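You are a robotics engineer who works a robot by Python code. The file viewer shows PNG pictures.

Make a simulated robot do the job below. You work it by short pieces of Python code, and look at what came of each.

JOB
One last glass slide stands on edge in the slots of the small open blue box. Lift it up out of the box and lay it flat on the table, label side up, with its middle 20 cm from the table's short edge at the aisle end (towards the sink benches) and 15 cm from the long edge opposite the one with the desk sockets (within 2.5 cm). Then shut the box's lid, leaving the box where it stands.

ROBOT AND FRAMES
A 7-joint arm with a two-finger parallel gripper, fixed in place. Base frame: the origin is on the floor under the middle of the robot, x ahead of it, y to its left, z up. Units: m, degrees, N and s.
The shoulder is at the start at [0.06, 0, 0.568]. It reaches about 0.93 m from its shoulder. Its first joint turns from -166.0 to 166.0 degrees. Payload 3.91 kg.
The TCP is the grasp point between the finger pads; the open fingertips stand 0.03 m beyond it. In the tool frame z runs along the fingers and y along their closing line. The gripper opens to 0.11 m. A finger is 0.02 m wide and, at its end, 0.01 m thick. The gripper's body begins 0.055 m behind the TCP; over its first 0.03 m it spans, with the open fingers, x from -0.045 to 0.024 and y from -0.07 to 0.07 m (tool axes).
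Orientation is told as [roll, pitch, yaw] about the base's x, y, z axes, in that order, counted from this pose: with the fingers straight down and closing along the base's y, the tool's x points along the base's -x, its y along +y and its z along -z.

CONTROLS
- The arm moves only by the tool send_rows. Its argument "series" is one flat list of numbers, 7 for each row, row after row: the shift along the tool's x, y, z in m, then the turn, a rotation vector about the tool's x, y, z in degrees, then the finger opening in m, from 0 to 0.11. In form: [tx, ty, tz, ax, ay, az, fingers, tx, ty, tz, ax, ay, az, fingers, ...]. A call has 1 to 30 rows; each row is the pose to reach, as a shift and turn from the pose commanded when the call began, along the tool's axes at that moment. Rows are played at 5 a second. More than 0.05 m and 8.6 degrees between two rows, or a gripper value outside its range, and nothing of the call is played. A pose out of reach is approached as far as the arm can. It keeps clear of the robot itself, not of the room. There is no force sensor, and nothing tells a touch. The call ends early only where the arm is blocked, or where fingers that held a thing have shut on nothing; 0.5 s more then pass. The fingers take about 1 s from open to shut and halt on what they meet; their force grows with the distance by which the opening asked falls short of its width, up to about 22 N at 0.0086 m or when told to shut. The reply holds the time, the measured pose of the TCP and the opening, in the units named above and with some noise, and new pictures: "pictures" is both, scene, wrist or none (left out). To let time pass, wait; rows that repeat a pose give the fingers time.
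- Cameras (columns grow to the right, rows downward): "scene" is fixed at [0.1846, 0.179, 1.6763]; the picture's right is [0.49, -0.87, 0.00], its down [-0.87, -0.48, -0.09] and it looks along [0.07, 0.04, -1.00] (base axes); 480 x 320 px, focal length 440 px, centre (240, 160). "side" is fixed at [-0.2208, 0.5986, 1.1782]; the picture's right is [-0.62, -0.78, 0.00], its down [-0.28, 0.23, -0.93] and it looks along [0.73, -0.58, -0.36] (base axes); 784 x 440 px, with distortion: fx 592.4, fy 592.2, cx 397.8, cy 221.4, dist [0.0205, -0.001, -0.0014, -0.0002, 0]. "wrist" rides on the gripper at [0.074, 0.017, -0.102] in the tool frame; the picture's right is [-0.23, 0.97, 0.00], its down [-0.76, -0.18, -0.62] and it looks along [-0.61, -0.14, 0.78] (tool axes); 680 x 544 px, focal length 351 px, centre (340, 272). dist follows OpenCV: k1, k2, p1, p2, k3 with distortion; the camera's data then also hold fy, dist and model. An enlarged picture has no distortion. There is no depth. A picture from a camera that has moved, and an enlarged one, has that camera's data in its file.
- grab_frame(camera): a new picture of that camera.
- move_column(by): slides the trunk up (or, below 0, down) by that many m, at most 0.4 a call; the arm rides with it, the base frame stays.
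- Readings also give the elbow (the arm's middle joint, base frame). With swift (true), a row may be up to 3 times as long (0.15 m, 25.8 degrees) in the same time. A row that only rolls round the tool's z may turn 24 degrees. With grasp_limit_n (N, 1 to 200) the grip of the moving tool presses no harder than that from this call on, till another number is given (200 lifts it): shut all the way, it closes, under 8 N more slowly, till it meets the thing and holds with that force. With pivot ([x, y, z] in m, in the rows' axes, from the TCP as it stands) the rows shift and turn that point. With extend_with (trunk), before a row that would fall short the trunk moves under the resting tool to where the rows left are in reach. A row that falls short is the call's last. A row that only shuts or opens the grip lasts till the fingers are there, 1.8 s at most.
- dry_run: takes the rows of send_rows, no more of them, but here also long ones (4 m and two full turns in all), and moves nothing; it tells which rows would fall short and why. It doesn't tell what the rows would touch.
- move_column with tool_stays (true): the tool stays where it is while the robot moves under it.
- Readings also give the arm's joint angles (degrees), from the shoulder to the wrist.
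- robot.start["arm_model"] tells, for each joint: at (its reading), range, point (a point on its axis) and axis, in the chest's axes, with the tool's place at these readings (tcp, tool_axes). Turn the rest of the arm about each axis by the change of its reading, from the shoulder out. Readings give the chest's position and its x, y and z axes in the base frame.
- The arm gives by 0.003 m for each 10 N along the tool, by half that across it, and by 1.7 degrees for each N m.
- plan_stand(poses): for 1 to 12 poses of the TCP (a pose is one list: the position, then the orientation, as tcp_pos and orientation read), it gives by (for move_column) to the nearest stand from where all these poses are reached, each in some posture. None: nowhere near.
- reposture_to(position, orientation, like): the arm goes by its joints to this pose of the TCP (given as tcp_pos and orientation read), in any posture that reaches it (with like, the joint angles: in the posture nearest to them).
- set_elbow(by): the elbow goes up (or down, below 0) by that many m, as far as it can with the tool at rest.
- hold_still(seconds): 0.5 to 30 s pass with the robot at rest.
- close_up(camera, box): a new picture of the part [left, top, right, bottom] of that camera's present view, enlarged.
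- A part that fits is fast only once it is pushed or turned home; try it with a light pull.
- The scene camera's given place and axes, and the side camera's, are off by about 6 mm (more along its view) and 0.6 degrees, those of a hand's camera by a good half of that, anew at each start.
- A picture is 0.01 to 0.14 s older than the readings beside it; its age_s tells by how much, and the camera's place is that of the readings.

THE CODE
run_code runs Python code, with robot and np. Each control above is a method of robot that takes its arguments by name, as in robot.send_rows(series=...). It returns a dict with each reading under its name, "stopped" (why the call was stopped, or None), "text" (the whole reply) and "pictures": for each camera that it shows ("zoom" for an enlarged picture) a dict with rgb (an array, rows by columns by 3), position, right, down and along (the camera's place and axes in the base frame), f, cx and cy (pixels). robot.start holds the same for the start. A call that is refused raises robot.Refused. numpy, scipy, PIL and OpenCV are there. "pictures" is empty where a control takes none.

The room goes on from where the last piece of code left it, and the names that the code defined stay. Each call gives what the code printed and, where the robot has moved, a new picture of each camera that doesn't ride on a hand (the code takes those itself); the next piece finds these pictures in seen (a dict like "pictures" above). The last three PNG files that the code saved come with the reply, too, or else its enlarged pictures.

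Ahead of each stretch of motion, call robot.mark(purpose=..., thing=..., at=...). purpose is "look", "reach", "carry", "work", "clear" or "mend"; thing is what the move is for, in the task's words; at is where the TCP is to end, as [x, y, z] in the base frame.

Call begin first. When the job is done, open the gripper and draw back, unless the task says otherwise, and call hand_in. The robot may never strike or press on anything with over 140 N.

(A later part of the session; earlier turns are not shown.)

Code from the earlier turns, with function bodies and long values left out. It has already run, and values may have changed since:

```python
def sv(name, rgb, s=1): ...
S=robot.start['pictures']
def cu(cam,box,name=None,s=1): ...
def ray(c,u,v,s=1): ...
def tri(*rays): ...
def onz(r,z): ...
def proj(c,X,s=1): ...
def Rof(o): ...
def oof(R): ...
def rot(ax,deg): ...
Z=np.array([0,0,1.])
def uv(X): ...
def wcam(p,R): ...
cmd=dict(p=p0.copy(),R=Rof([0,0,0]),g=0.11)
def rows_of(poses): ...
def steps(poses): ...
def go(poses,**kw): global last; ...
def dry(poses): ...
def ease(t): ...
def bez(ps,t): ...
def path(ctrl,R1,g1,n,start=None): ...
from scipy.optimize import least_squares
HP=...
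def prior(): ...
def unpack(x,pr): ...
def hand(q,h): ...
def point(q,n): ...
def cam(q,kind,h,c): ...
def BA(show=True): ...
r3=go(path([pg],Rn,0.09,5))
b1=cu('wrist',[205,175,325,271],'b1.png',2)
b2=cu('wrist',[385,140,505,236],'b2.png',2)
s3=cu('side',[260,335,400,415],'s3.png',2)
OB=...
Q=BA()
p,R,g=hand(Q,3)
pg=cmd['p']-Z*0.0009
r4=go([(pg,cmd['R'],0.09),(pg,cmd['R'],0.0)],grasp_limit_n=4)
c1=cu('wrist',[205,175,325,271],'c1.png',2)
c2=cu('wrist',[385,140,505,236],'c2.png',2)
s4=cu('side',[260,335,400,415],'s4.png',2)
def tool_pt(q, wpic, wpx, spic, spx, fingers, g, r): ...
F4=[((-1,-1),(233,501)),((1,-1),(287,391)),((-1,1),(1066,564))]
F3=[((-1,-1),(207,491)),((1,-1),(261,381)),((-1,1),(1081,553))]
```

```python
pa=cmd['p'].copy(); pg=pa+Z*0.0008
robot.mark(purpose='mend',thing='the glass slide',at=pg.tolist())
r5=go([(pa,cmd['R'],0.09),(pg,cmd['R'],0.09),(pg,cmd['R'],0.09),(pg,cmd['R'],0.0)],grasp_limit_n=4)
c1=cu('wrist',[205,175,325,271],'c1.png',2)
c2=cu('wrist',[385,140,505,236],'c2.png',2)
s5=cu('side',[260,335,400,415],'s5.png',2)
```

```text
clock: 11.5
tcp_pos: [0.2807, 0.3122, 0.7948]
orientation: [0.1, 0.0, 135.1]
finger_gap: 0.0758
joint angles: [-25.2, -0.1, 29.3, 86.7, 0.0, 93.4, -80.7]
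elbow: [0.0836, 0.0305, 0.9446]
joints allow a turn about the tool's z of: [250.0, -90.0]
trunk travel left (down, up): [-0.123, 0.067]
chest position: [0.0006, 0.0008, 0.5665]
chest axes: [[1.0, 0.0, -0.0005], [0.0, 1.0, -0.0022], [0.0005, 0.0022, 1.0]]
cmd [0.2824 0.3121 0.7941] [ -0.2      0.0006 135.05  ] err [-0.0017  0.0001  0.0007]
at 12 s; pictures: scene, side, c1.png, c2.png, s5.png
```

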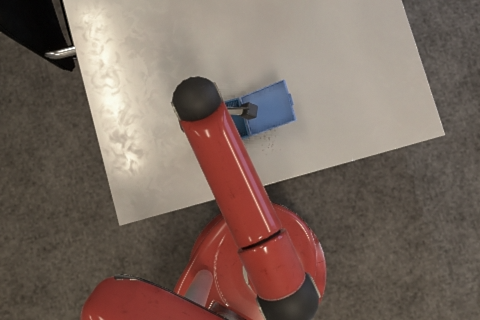

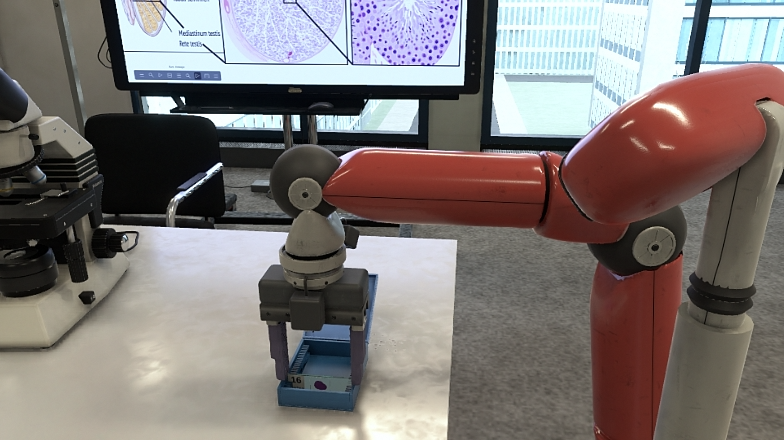

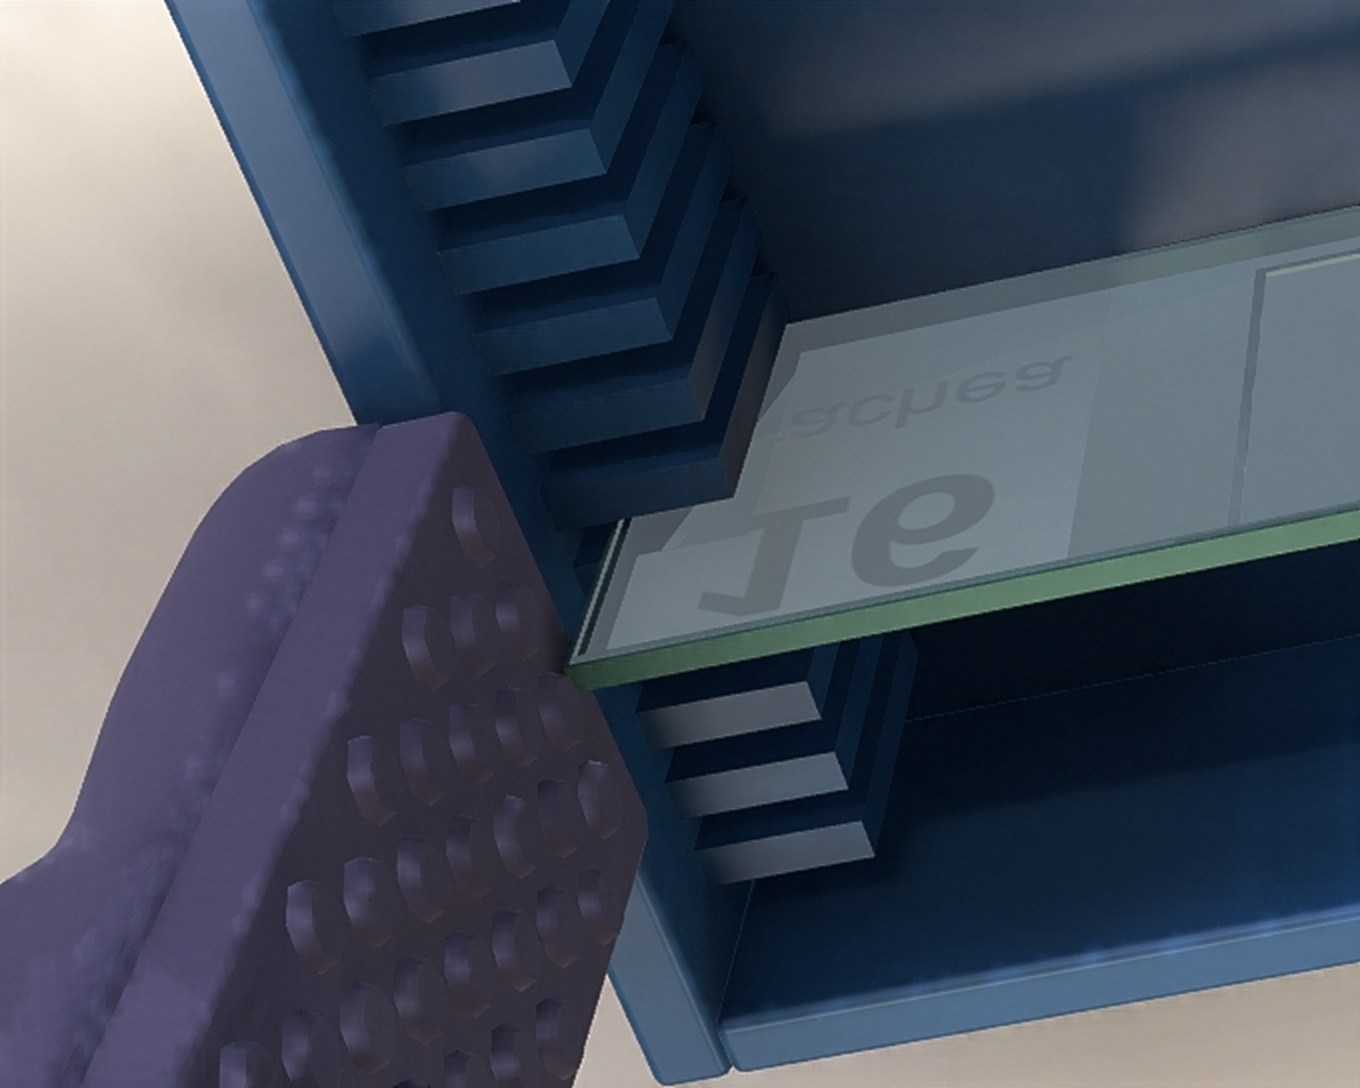

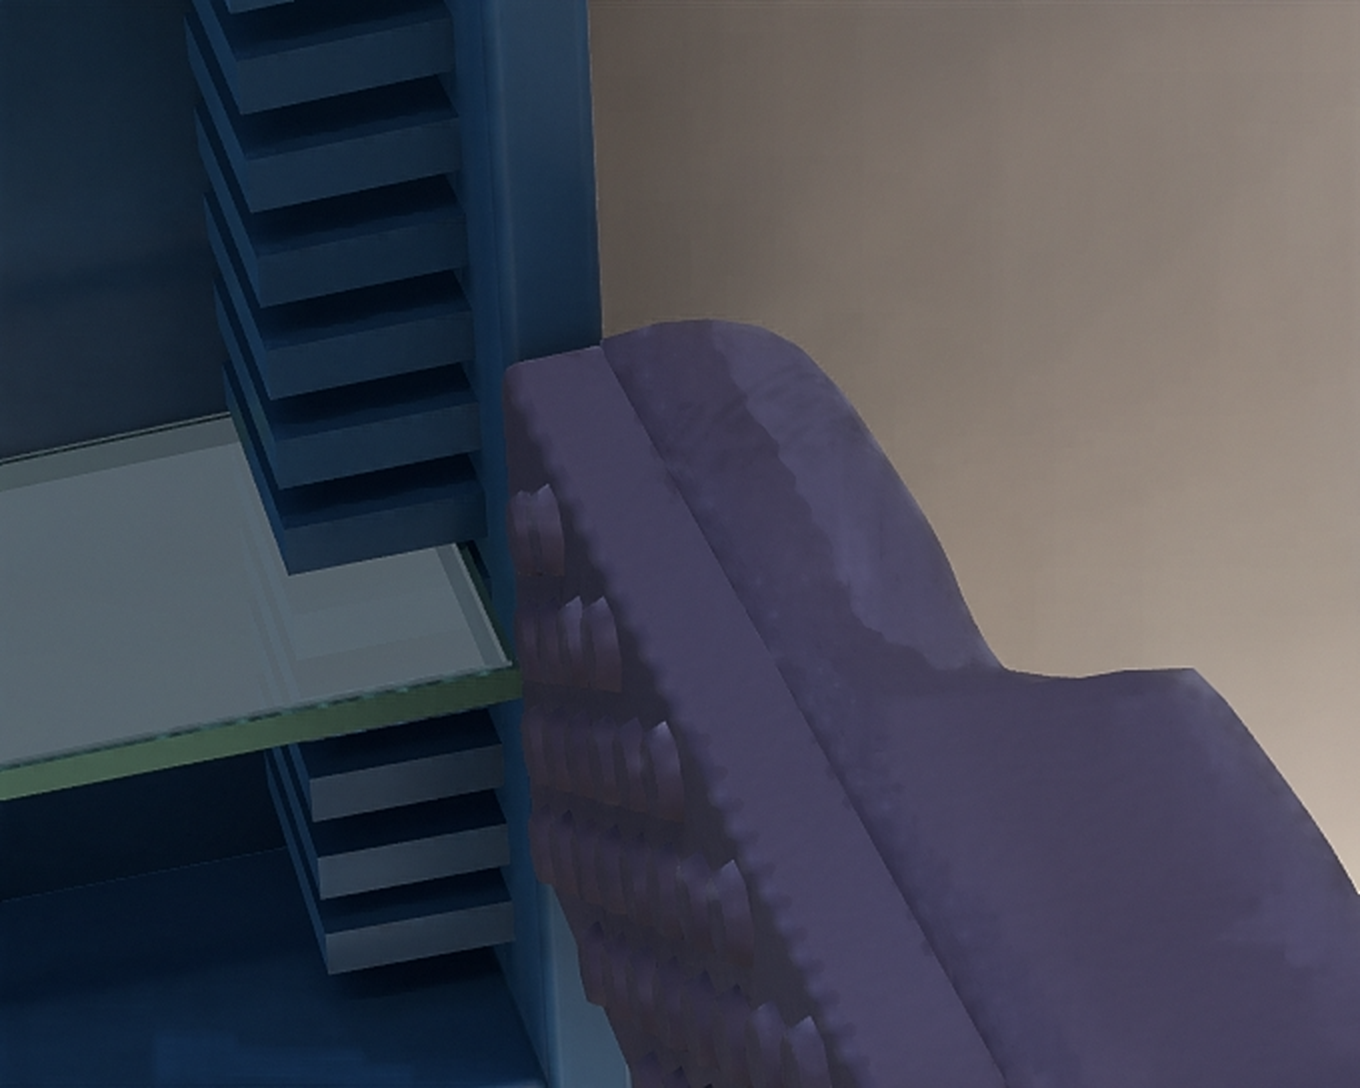

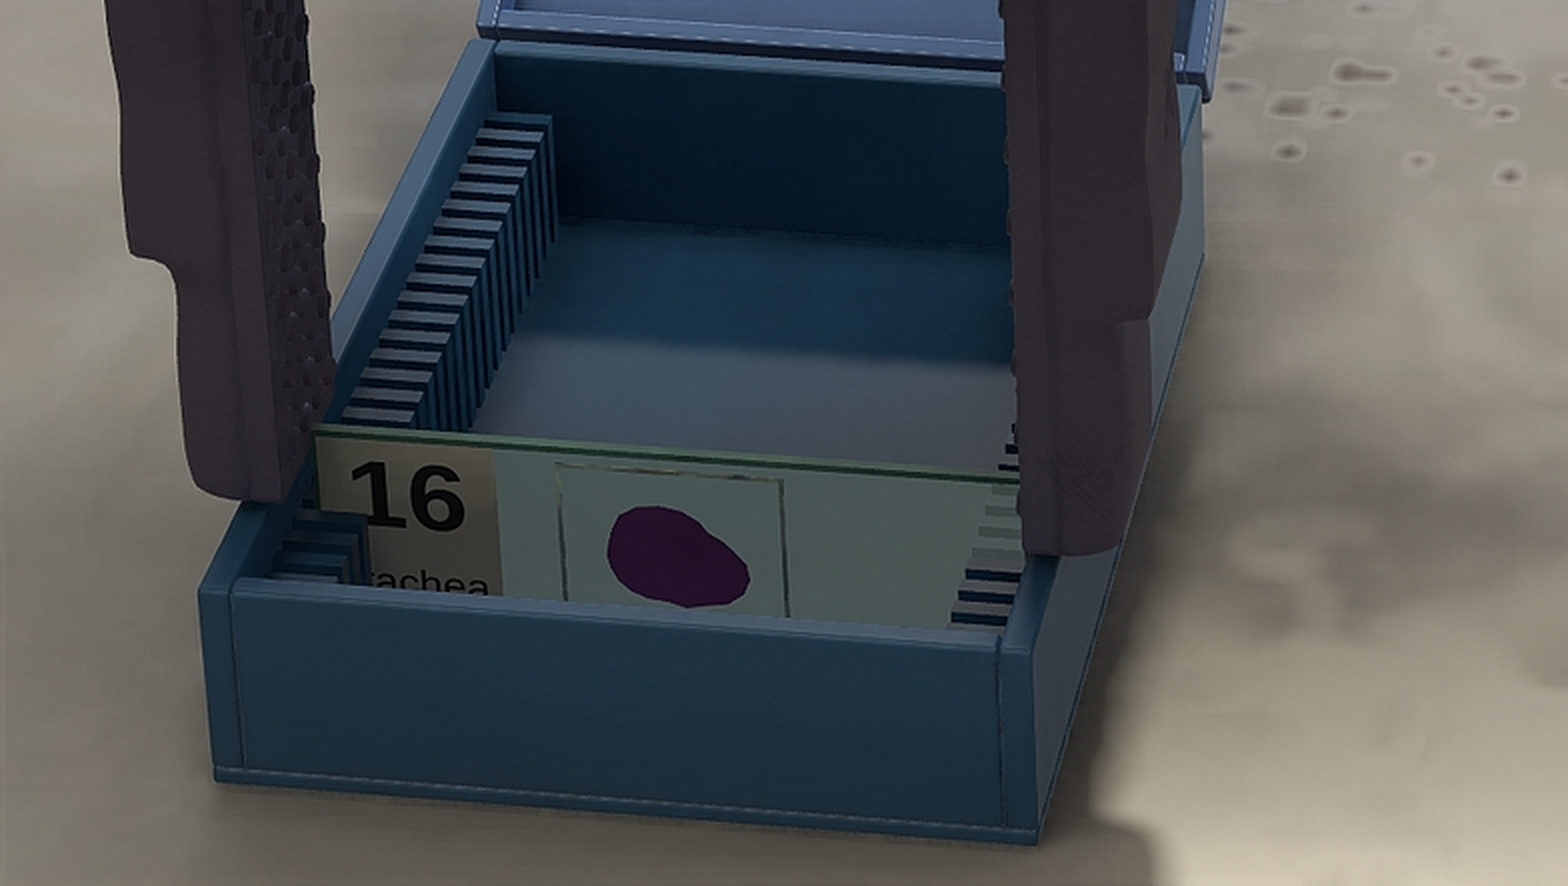

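```python
pl=cmd['p']+Z*0.038
robot.mark(purpose='carry',thing='the glass slide',at=pl.tolist())
r6=go(path([pl],cmd['R'],0.0,9))
w6=robot.grab_frame(camera='wrist')['pictures']['wrist']; sv('w6.png',w6['rgb'],2)
s6=cu('side',[260,325,400,405],'s6.png',2)
t6=cu('scene',[80,170,170,230],'t6.png',3)
```

```text
clock: 13.5
tcp_pos: [0.2818, 0.3125, 0.8318]
orientation: [0.2, 0.1, 135.1]
finger_gap: 0.0758
joint angles: [-25.8, 1.6, 29.8, 78.8, -0.9, 99.9, -79.7]
elbow: [0.0921, 0.0347, 0.9417]
joints allow a turn about the tool's z of: [250.0, -90.0]
trunk travel left (down, up): [-0.123, 0.067]
chest position: [0.0006, 0.0009, 0.5664]
chest axes: [[1.0, 0.0, -0.0005], [0.0, 1.0, -0.0024], [0.0005, 0.0024, 1.0]]
cmd [0.2824 0.3121 0.8321] [ -0.2      0.0006 135.05  ] err [-0.0006  0.0004 -0.0003]
at 14 s; pictures: scene, side, w6.png, s6.png, t6.png
```

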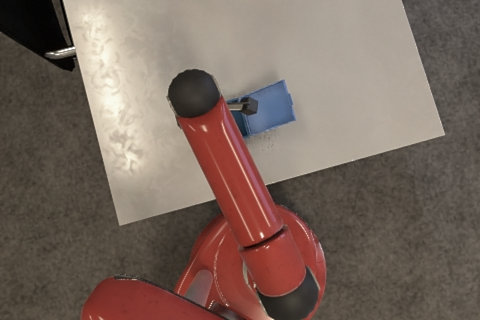

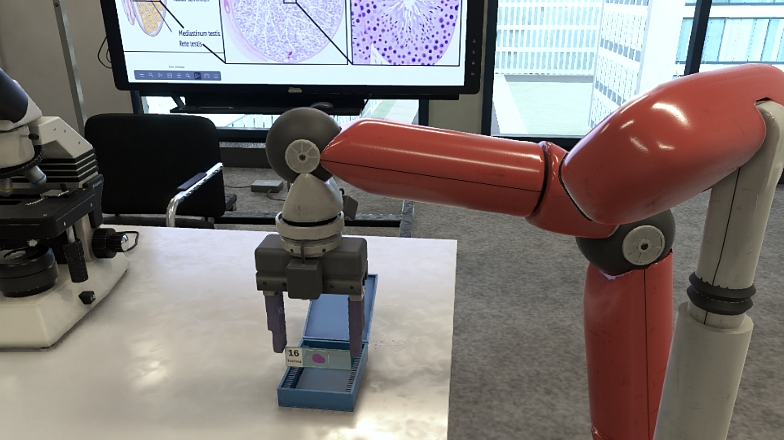

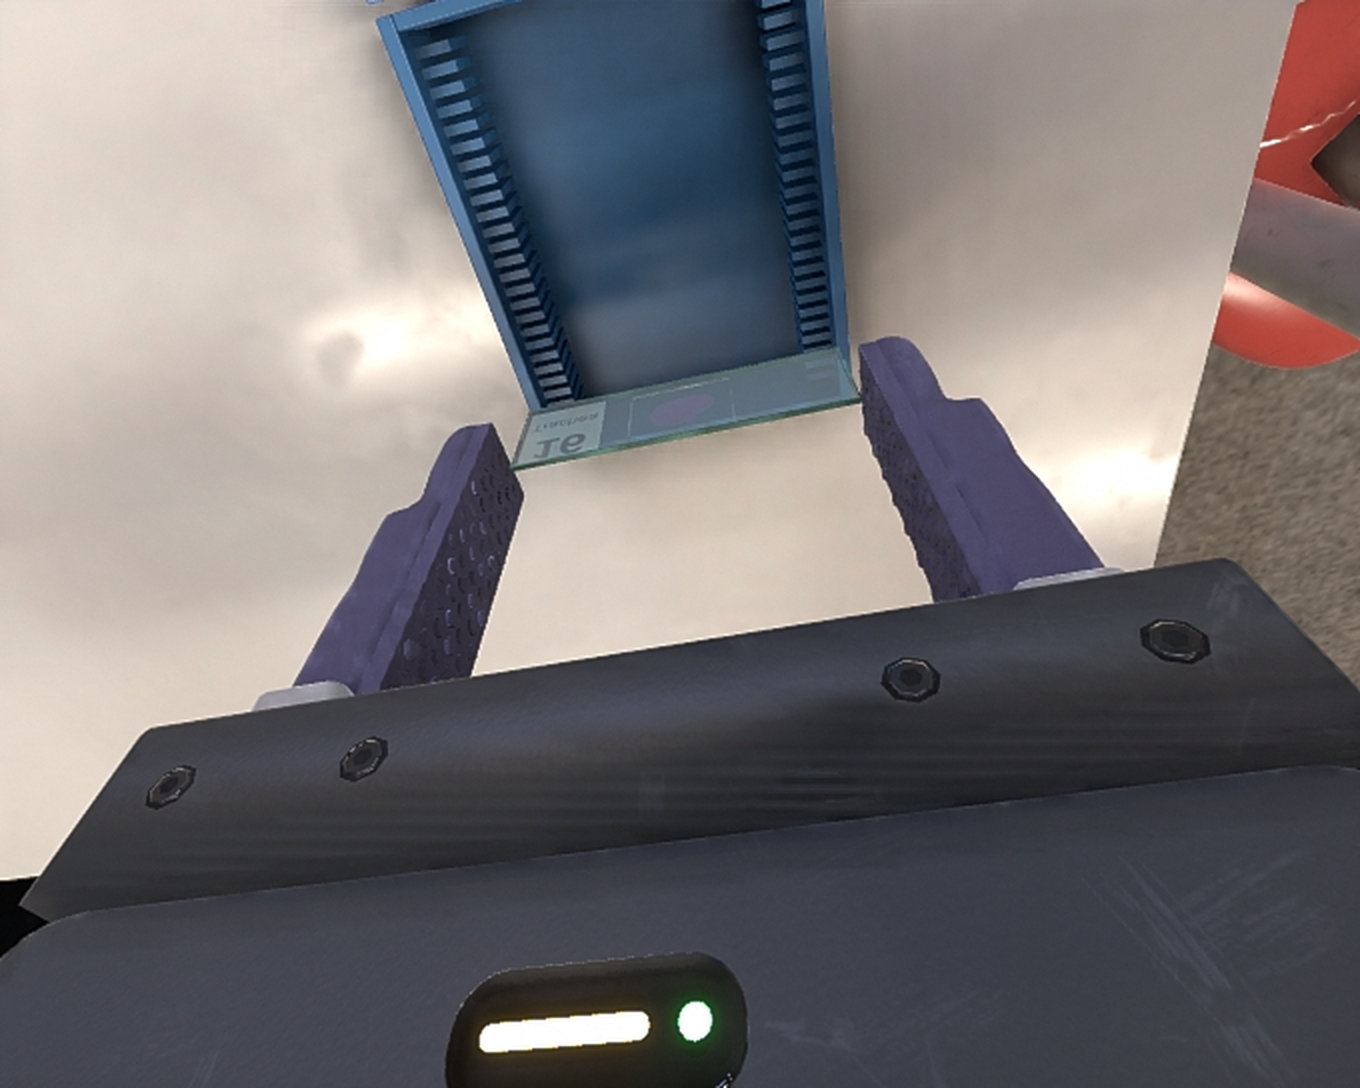

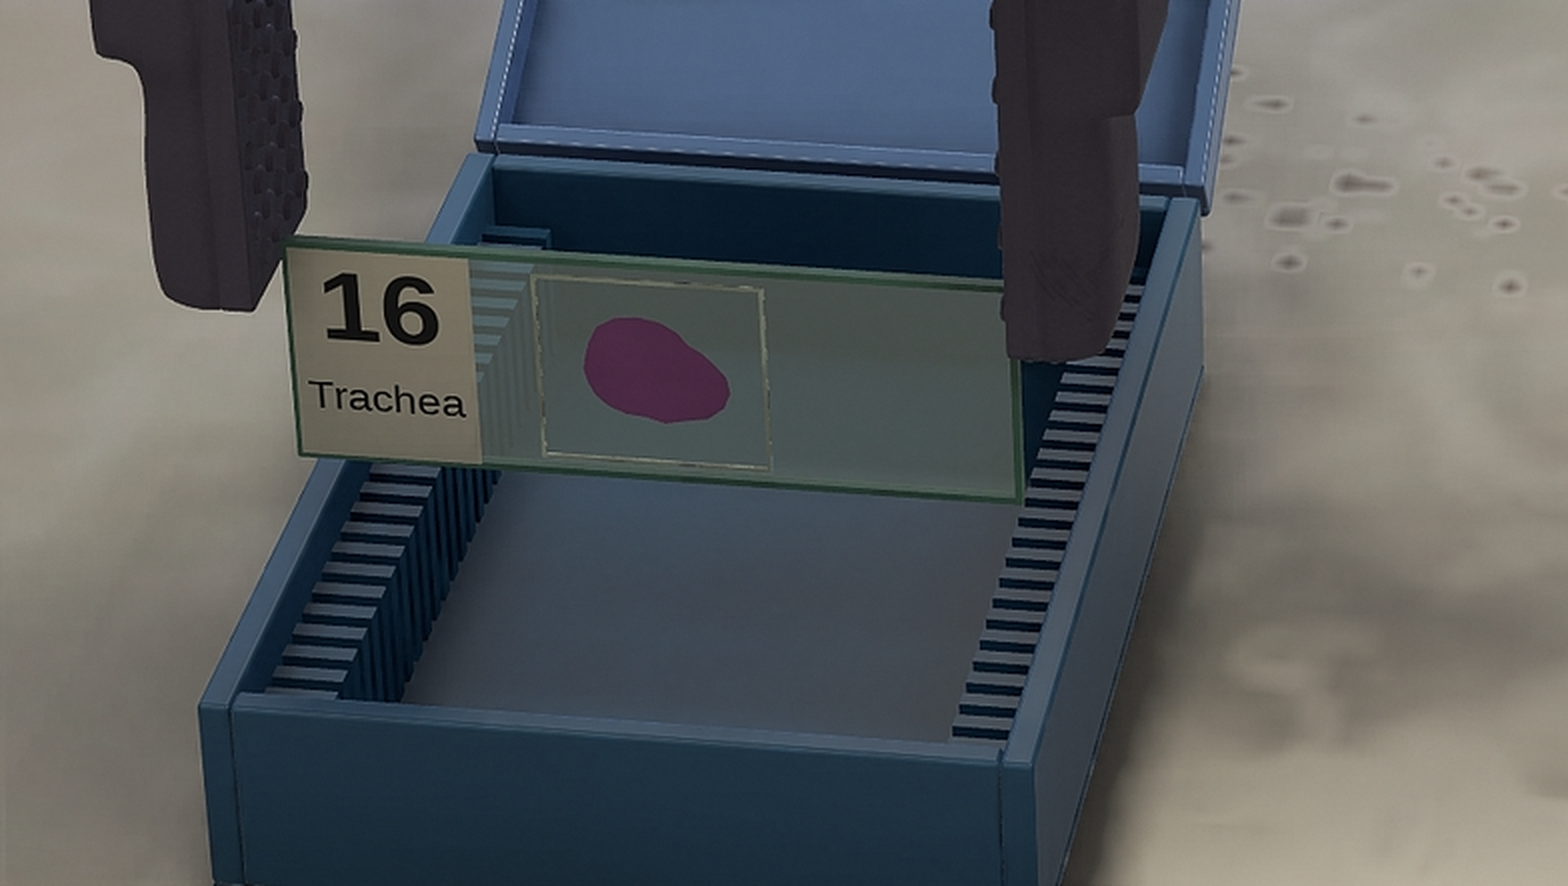

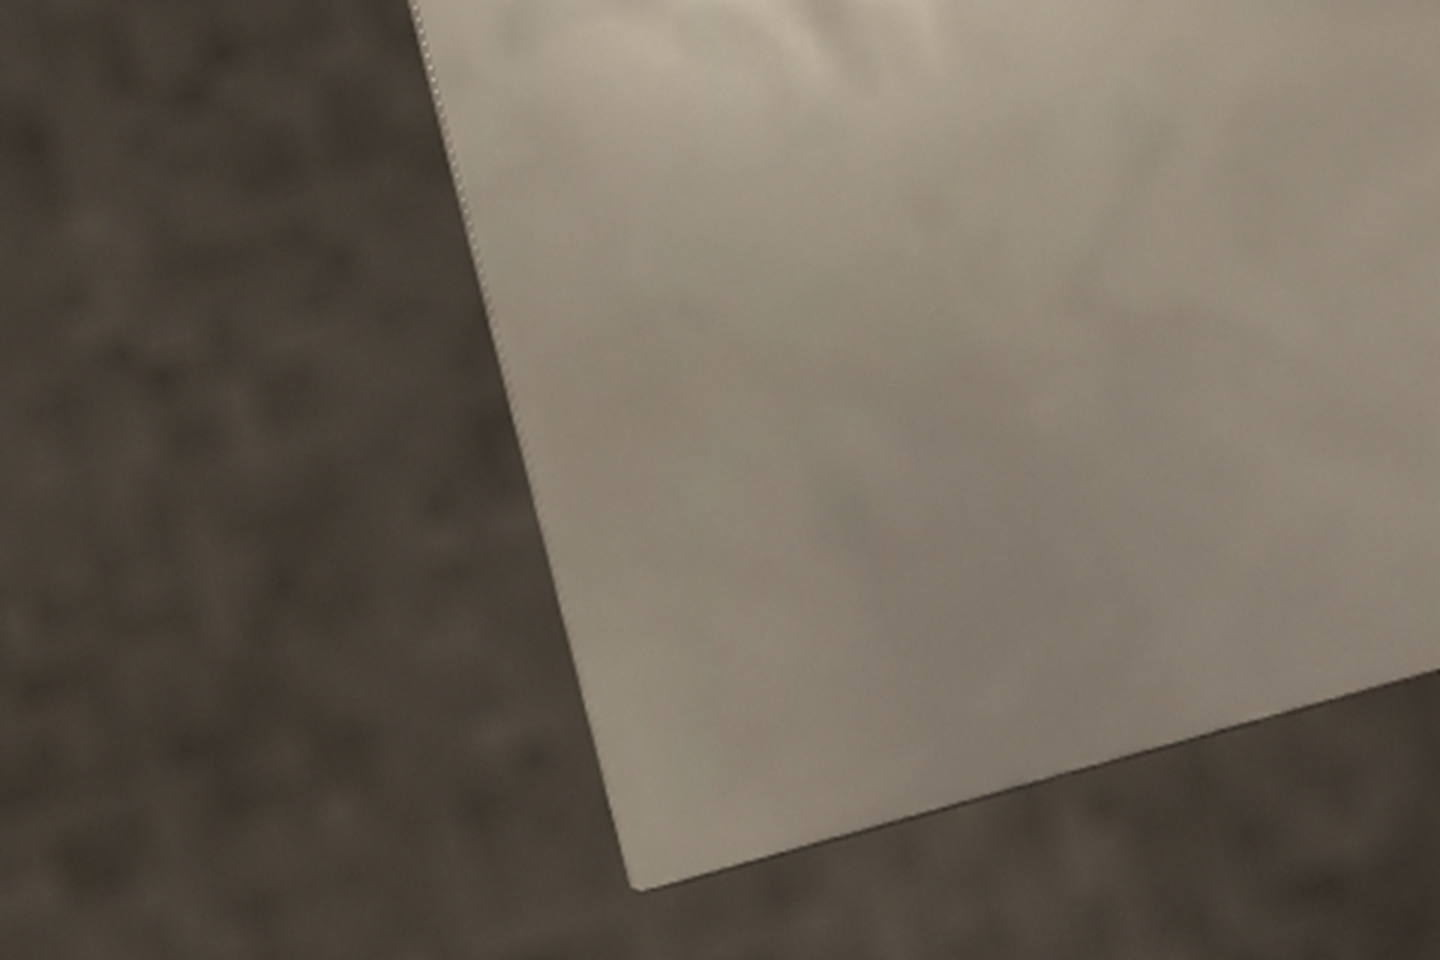

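```python
zt=0.740
cs=cam(Q,'scene',None,S['scene'])
C0=onz(ray(cam(Q,'scene',None,t6),632,893,3),zt); Cu=onz(ray(cs,190,0,3),zt); Cv=onz(ray(cs,444.5,134.5),zt)
U=(Cu-C0)/np.linalg.norm(Cu-C0); V=(Cv-C0)/np.linalg.norm(Cv-C0); print(C0,U,V,U@V,np.linalg.norm(Cv-C0))
cw=cam(Q,'wrist',r6,w6)
print('edges by the hand camera',[uv(onz(ray(cw,*px,2),zt)) for px in [(1296,0),(1154,565),(15,880)]])
U=np.array([1,1,0])/2**.5; V=np.array([1,-1,0])/2**.5
def XY(u,v,h): return C0+U*u+V*v+Z*h
Rv=Rof([0,0,135])
low=np.array([-0.001,0,0.0524]); top=np.array([-0.001,0,0.0264])
Rt=rot(U,32)@Rv
pt=XY(0.20,0.139,0.002)-Rt@low
seg=path([cmd['p']+(pt-cmd['p'])*[.7,.7,0]+Z*0.003,pt+Z*0.04,pt],Rt,0.0,14)
for p,R,g in seg: print(uv(p+R@low))
dry(seg)
```

```text
[0.0103 0.3713 0.74  ] [0.7075 0.7067 0.    ] [ 0.7099 -0.7043  0.    ] 0.004592862208367255 0.7206129717835904
edges by the hand camera [array([0.0017, 0.2728, 0.    ]), array([0.0015, 0.1053, 0.    ]), array([0.5953, 0.001 , 0.    ])]
[0.152  0.2312 0.0398]
[0.1557 0.2251 0.0401]
[0.1613 0.2158 0.0404]
[0.1681 0.2042 0.0404]
[0.1754 0.1917 0.0397]
[0.1823 0.1793 0.038 ]
[0.1883 0.168  0.035 ]
[0.193  0.1586 0.0306]
[0.1964 0.1512 0.025 ]
[0.1984 0.1459 0.0187]
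[0.1995 0.1424 0.0124]
[0.1999 0.1404 0.0069]
[0.2    0.1393 0.0033]
[0.2   0.139 0.002]
(np.float64(0.012260956246971644), np.float64(3.5604651497707414))
every row is in reach
at 14 s; pictures: scene, side
```

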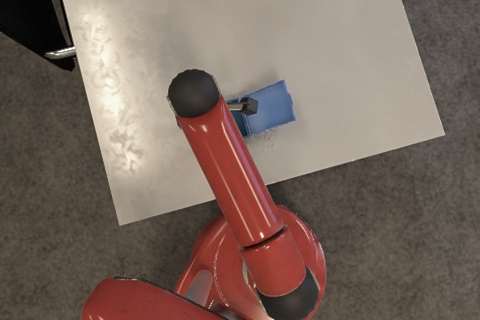

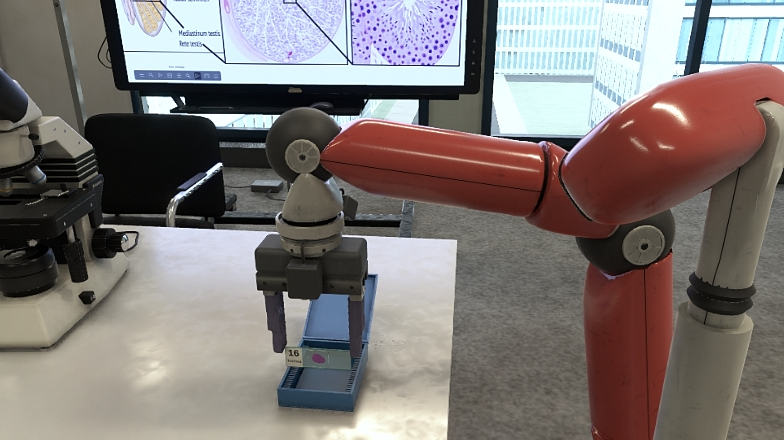

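```python
robot.mark(purpose='carry',thing='the glass slide',at=pt.tolist())
r7=go(seg)
d7=cu('wrist',[230,120,470,312],'d7.png',2)
s7=cu('side',[185,360,325,440],'s7.png',2)
def slide_pts(r,alpha=None):
    p=np.array(r['tcp_pos']);R=Rof(r['orientation'])
    return {n:p+R@(b+[0,y,0]) for n,b,y in [('tL',top,-.038),('tR',top,.038),('bL',low,-.038),('bR',low,.038)]}
for n,X in slide_pts(r7).items(): print(n,uv(X),proj(cam(Q,'wrist',r7,d7),X,2),proj(cam(Q,'side',None,s7),X,2))
```

```text
clock: 16.6
tcp_pos: [0.27, 0.3929, 0.785]
orientation: [0.1, -32.0, 135.0]
finger_gap: 0.0758
joint angles: [-20.9, 7.1, 30.3, 86.0, 28.5, 84.9, -85.9]
elbow: [0.1253, 0.0452, 0.9353]
joints allow a turn about the tool's z of: [260.0, -90.0]
trunk travel left (down, up): [-0.123, 0.067]
chest position: [0.0008, 0.0009, 0.5664]
chest axes: [[1.0, 0.0, -0.0009], [0.0, 1.0, -0.0025], [0.0009, 0.0025, 1.0]]
cmd [0.2702 0.3942 0.7859] [  0. -32. 135.] err [-0.0002 -0.0013 -0.0009]
tL [0.2368 0.1535 0.0231] [144.3685 653.6194] [396.7805 661.7722]
tR [0.1608 0.1536 0.0232] [1137.5618  454.1032] [1183.6535  722.0179]
bL [0.2368 0.1397 0.001 ] [200.6909 492.4784] [365.0356 952.0172]
bR [0.1608 0.1398 0.0011] [1074.1235  307.1768] [1157.819  1016.5286]
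at 17 s; pictures: scene, side, d7.png, s7.png
```

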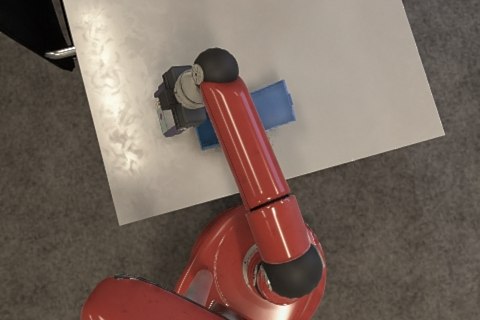

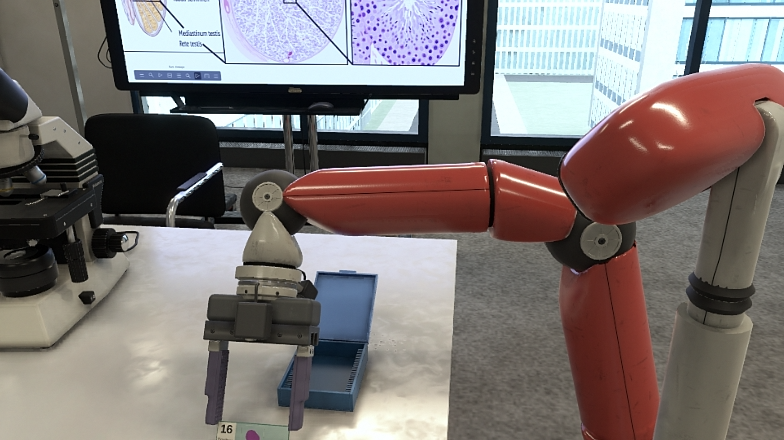

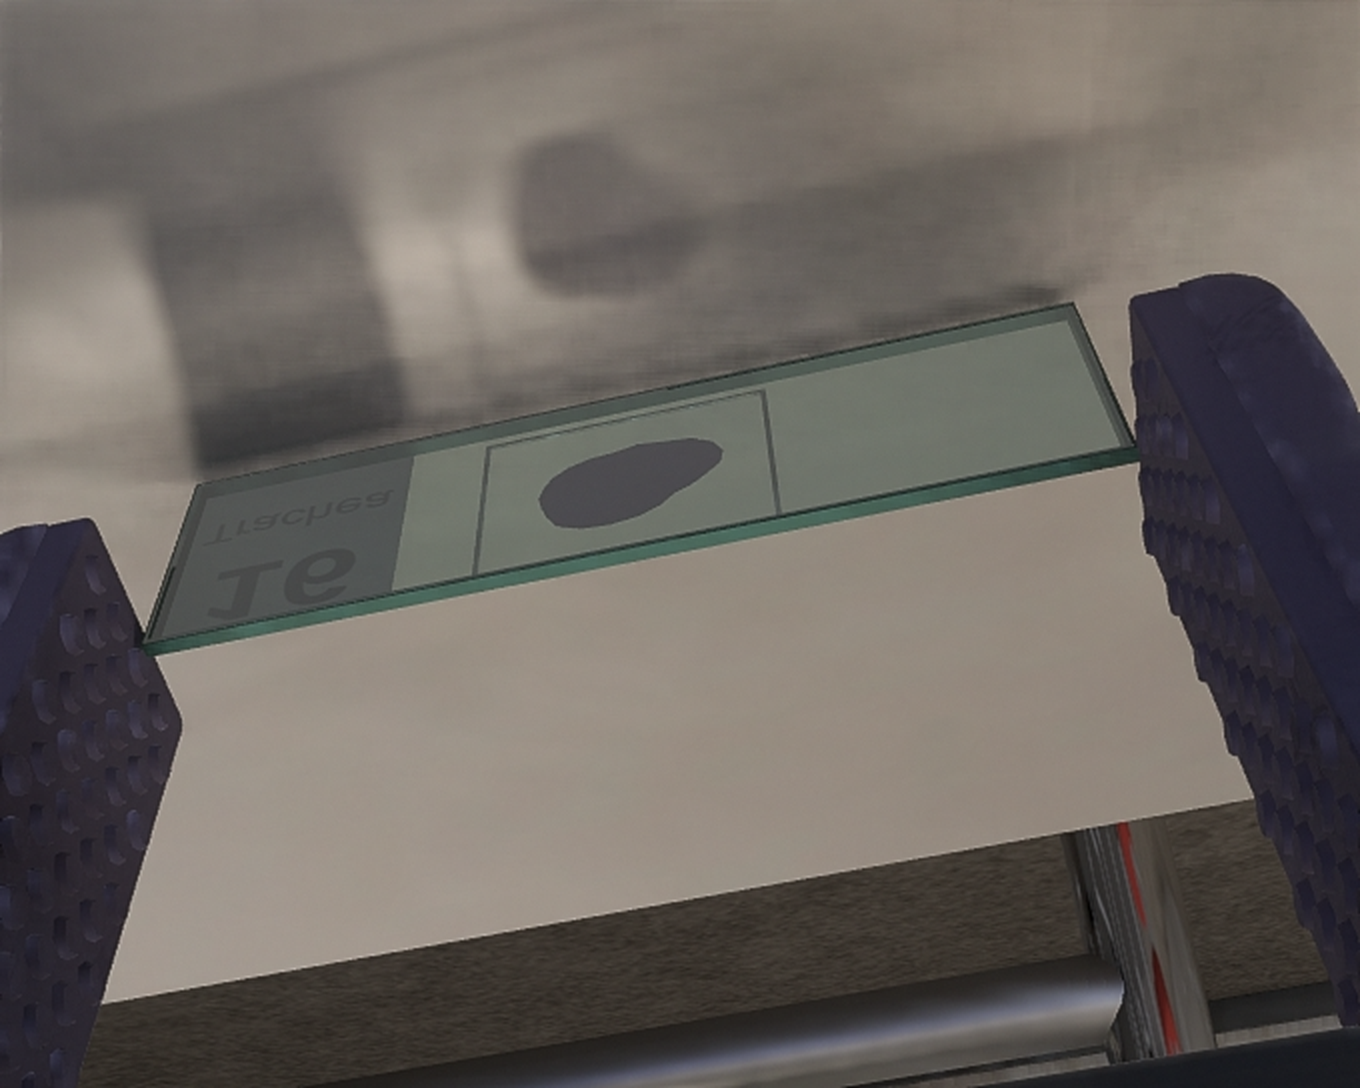

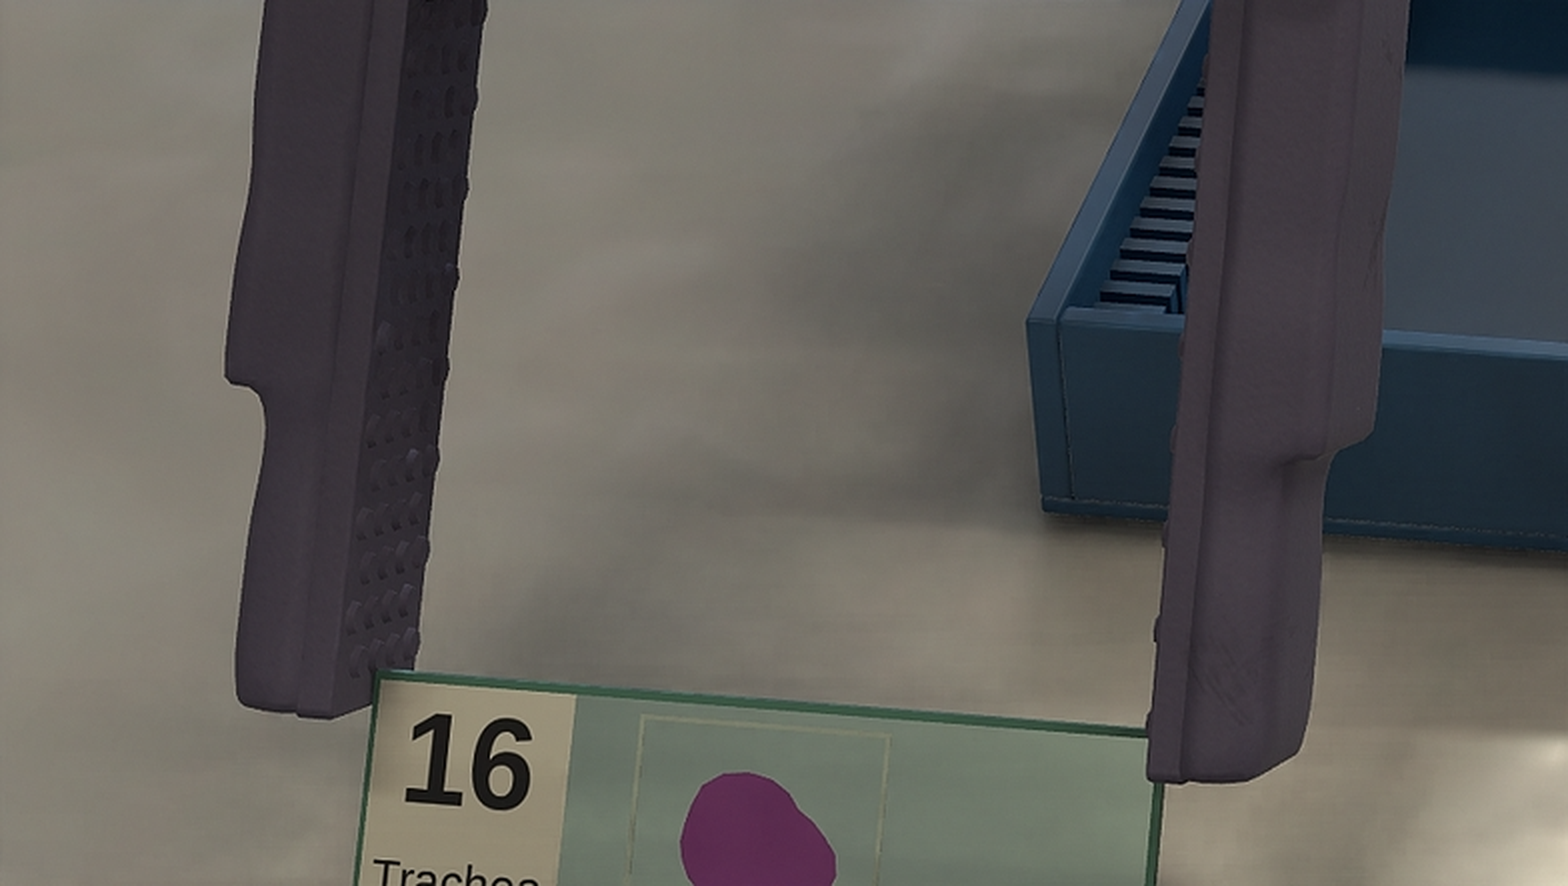

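```python
E=XY(0.2005,0.139,0.0004)
def laypose(al,th):
    R=rot(U,th)@Rv; T=E+0.026*(V*np.cos(np.radians(al))+Z*np.sin(np.radians(al)))
    return (T-R@top,R,0.0)
n=8
seg=[laypose(58-30*(i/n),32-15*ease(i/n)) for i in range(0,n+1)]
robot.mark(purpose='carry',thing='the glass slide',at=laypose(10,0)[0].tolist())
r8=go(seg)
d8=cu('wrist',[230,120,470,312],'d8.png',2)
s8=cu('side',[185,360,325,440],'s8.png',2)
def in_tool(pic,px,y,s=2):
    c=cam(Q,'wrist',dict(tcp_pos=[0,0,0],orientation=oof(np.eye(3))),pic); p,d=ray(c,*px,s); return p+d*(y-p[1])/d[1]
for n,X in slide_pts(r8).items(): print(n,uv(X),proj(cam(Q,'wrist',r8,d8),X,2),proj(cam(Q,'side',None,s8),X,2))
print([proj(cam(Q,'wrist',r8,d8),E+U*y,2) for y in (.038,-.038)])
```

```text
clock: 18.9
tcp_pos: [0.2712, 0.3915, 0.778]
orientation: [0.0, -17.1, 135.2]
finger_gap: 0.0759
joint angles: [-26.6, 8.2, 31.5, 82.4, 12.5, 86.7, -77.6]
elbow: [0.1277, 0.0554, 0.9338]
joints allow a turn about the tool's z of: [250.0, -100.0]
trunk travel left (down, up): [-0.123, 0.067]
chest position: [0.0008, 0.001, 0.5664]
chest axes: [[1.0, 0.0, -0.0008], [0.0, 1.0, -0.0026], [0.0008, 0.0026, 1.0]]
cmd [0.2727 0.3925 0.7776] [  0. -17. 135.] err [-0.0015 -0.001   0.0004]
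tL [0.2367 0.1614 0.0131] [144.3685 653.6194] [441.15   692.2759]
tR [0.1607 0.1616 0.0131] [1137.5618  454.1032] [1215.4628  751.4168]
bL [ 0.2367  0.1537 -0.0118] [200.6909 492.4784] [437.9296 955.5209]
bR [ 0.1607  0.154  -0.0118] [1074.1235  307.1768] [1209.94   1017.7275]
[array([236.6339, 706.5873]), array([1085.045 ,  542.8297])]
at 19 s; pictures: scene, side, d8.png, s8.png
```

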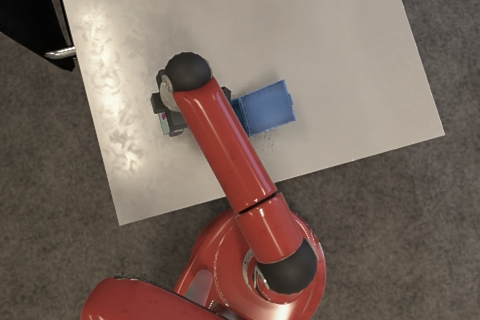

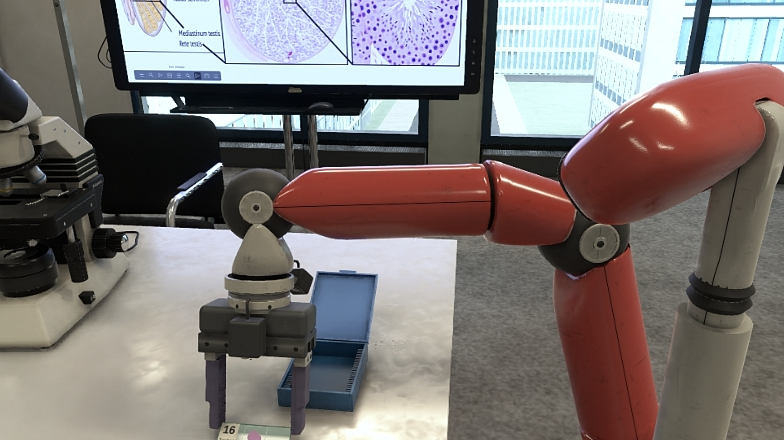

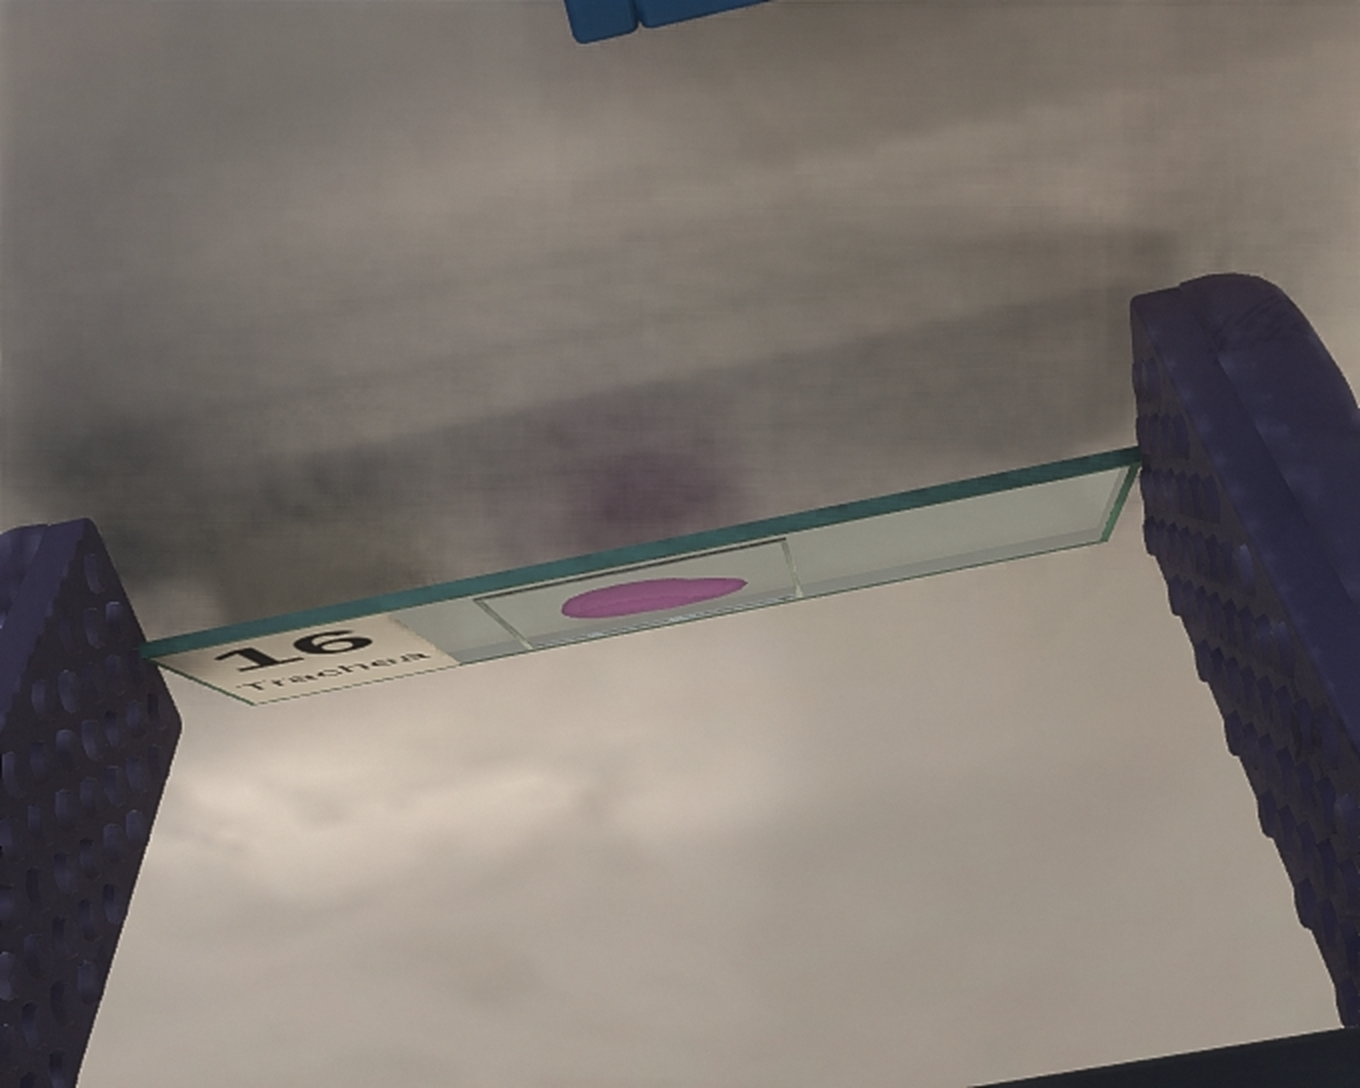

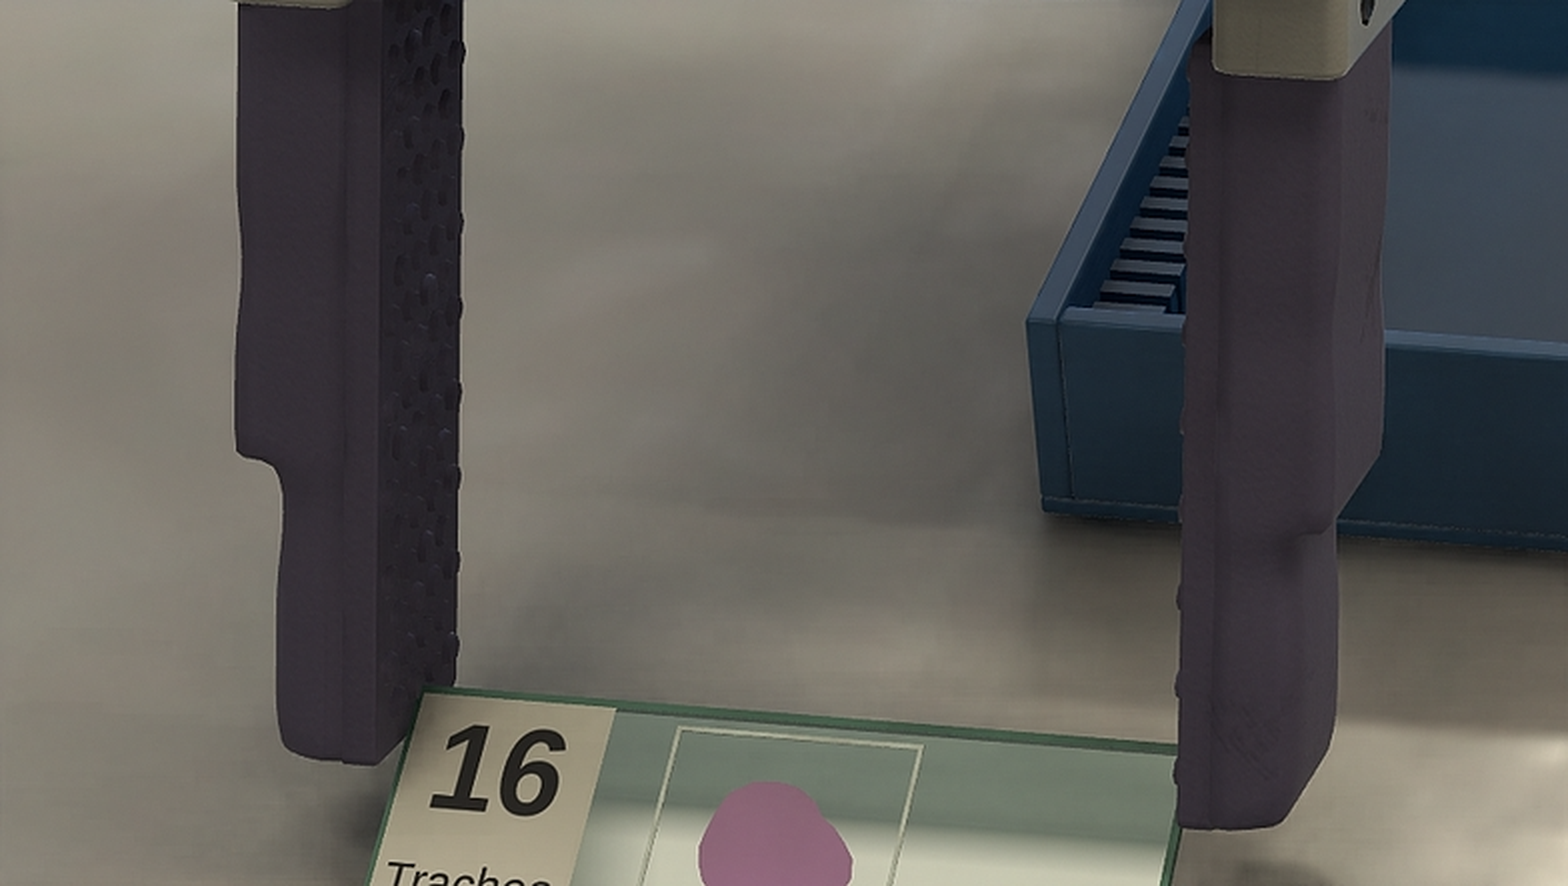

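```python
p=np.array(r8['tcp_pos']);R=Rof(r8['orientation'])
cw=cam(Q,'wrist',r8,d8)
for h in (-0.001,0,0.001,0.002):
    a=onz(ray(cw,255,705,2),zt+h);b=onz(ray(cw,1104,541,2),zt+h);print(h,uv(a),uv(b),np.linalg.norm(a-b),np.linalg.norm((a+b)/2-(p+R@top)))
n=8
seg=[laypose(28-19*ease(i/n),17-17*ease(min(1,i/(n-1)))) for i in range(1,n+1)]
for p,R,g in seg: print(min(uv(p+R@np.array([s*.01,0,0.03]))[2] for s in (1,-1)))
r9=go(seg)
d9=cu('wrist',[230,120,470,312],'d9.png',2)
s9=cu('side',[185,360,325,440],'s9.png',2)
```

```text
-0.001 [ 0.2375  0.1372 -0.001 ] [ 0.1607  0.1372 -0.001 ] 0.07687435172033029 0.028109032230670718
0 [0.2371 0.1383 0.    ] [0.1608 0.1383 0.    ] 0.07621693865645829 0.026628254540497873
0.001 [0.2366 0.1394 0.001 ] [0.161  0.1395 0.001 ] 0.07555952559258616 0.02515188958872984
0.002 [0.2361 0.1405 0.002 ] [0.1612 0.1406 0.002 ] 0.0749021125287141 0.023680762719456933
0.005796564681599281
0.005357558726702738
0.004671705288573524
0.0038078976030208045
0.0028614001909788023
0.0019479043810490815
0.0011910759742899124
0.0008672960910458549
clock: 20.6
tcp_pos: [0.2686, 0.3961, 0.7712]
orientation: [0.1, -0.1, 134.9]
finger_gap: 0.076
joint angles: [-35.2, 11.0, 33.0, 78.9, -5.9, 91.6, -67.4]
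elbow: [0.1313, 0.0745, 0.9297]
joints allow a turn about the tool's z of: [240.0, -110.0]
trunk travel left (down, up): [-0.123, 0.067]
chest position: [0.0007, 0.0011, 0.5664]
chest axes: [[1.0, 0.0, -0.0007], [0.0, 1.0, -0.0029], [0.0007, 0.0029, 1.0]]
cmd [0.2692 0.396  0.7709] [  0.   0. 135.] err [-0.0006  0.0001  0.0003]
at 21 s; pictures: scene, side, d9.png, s9.png
```

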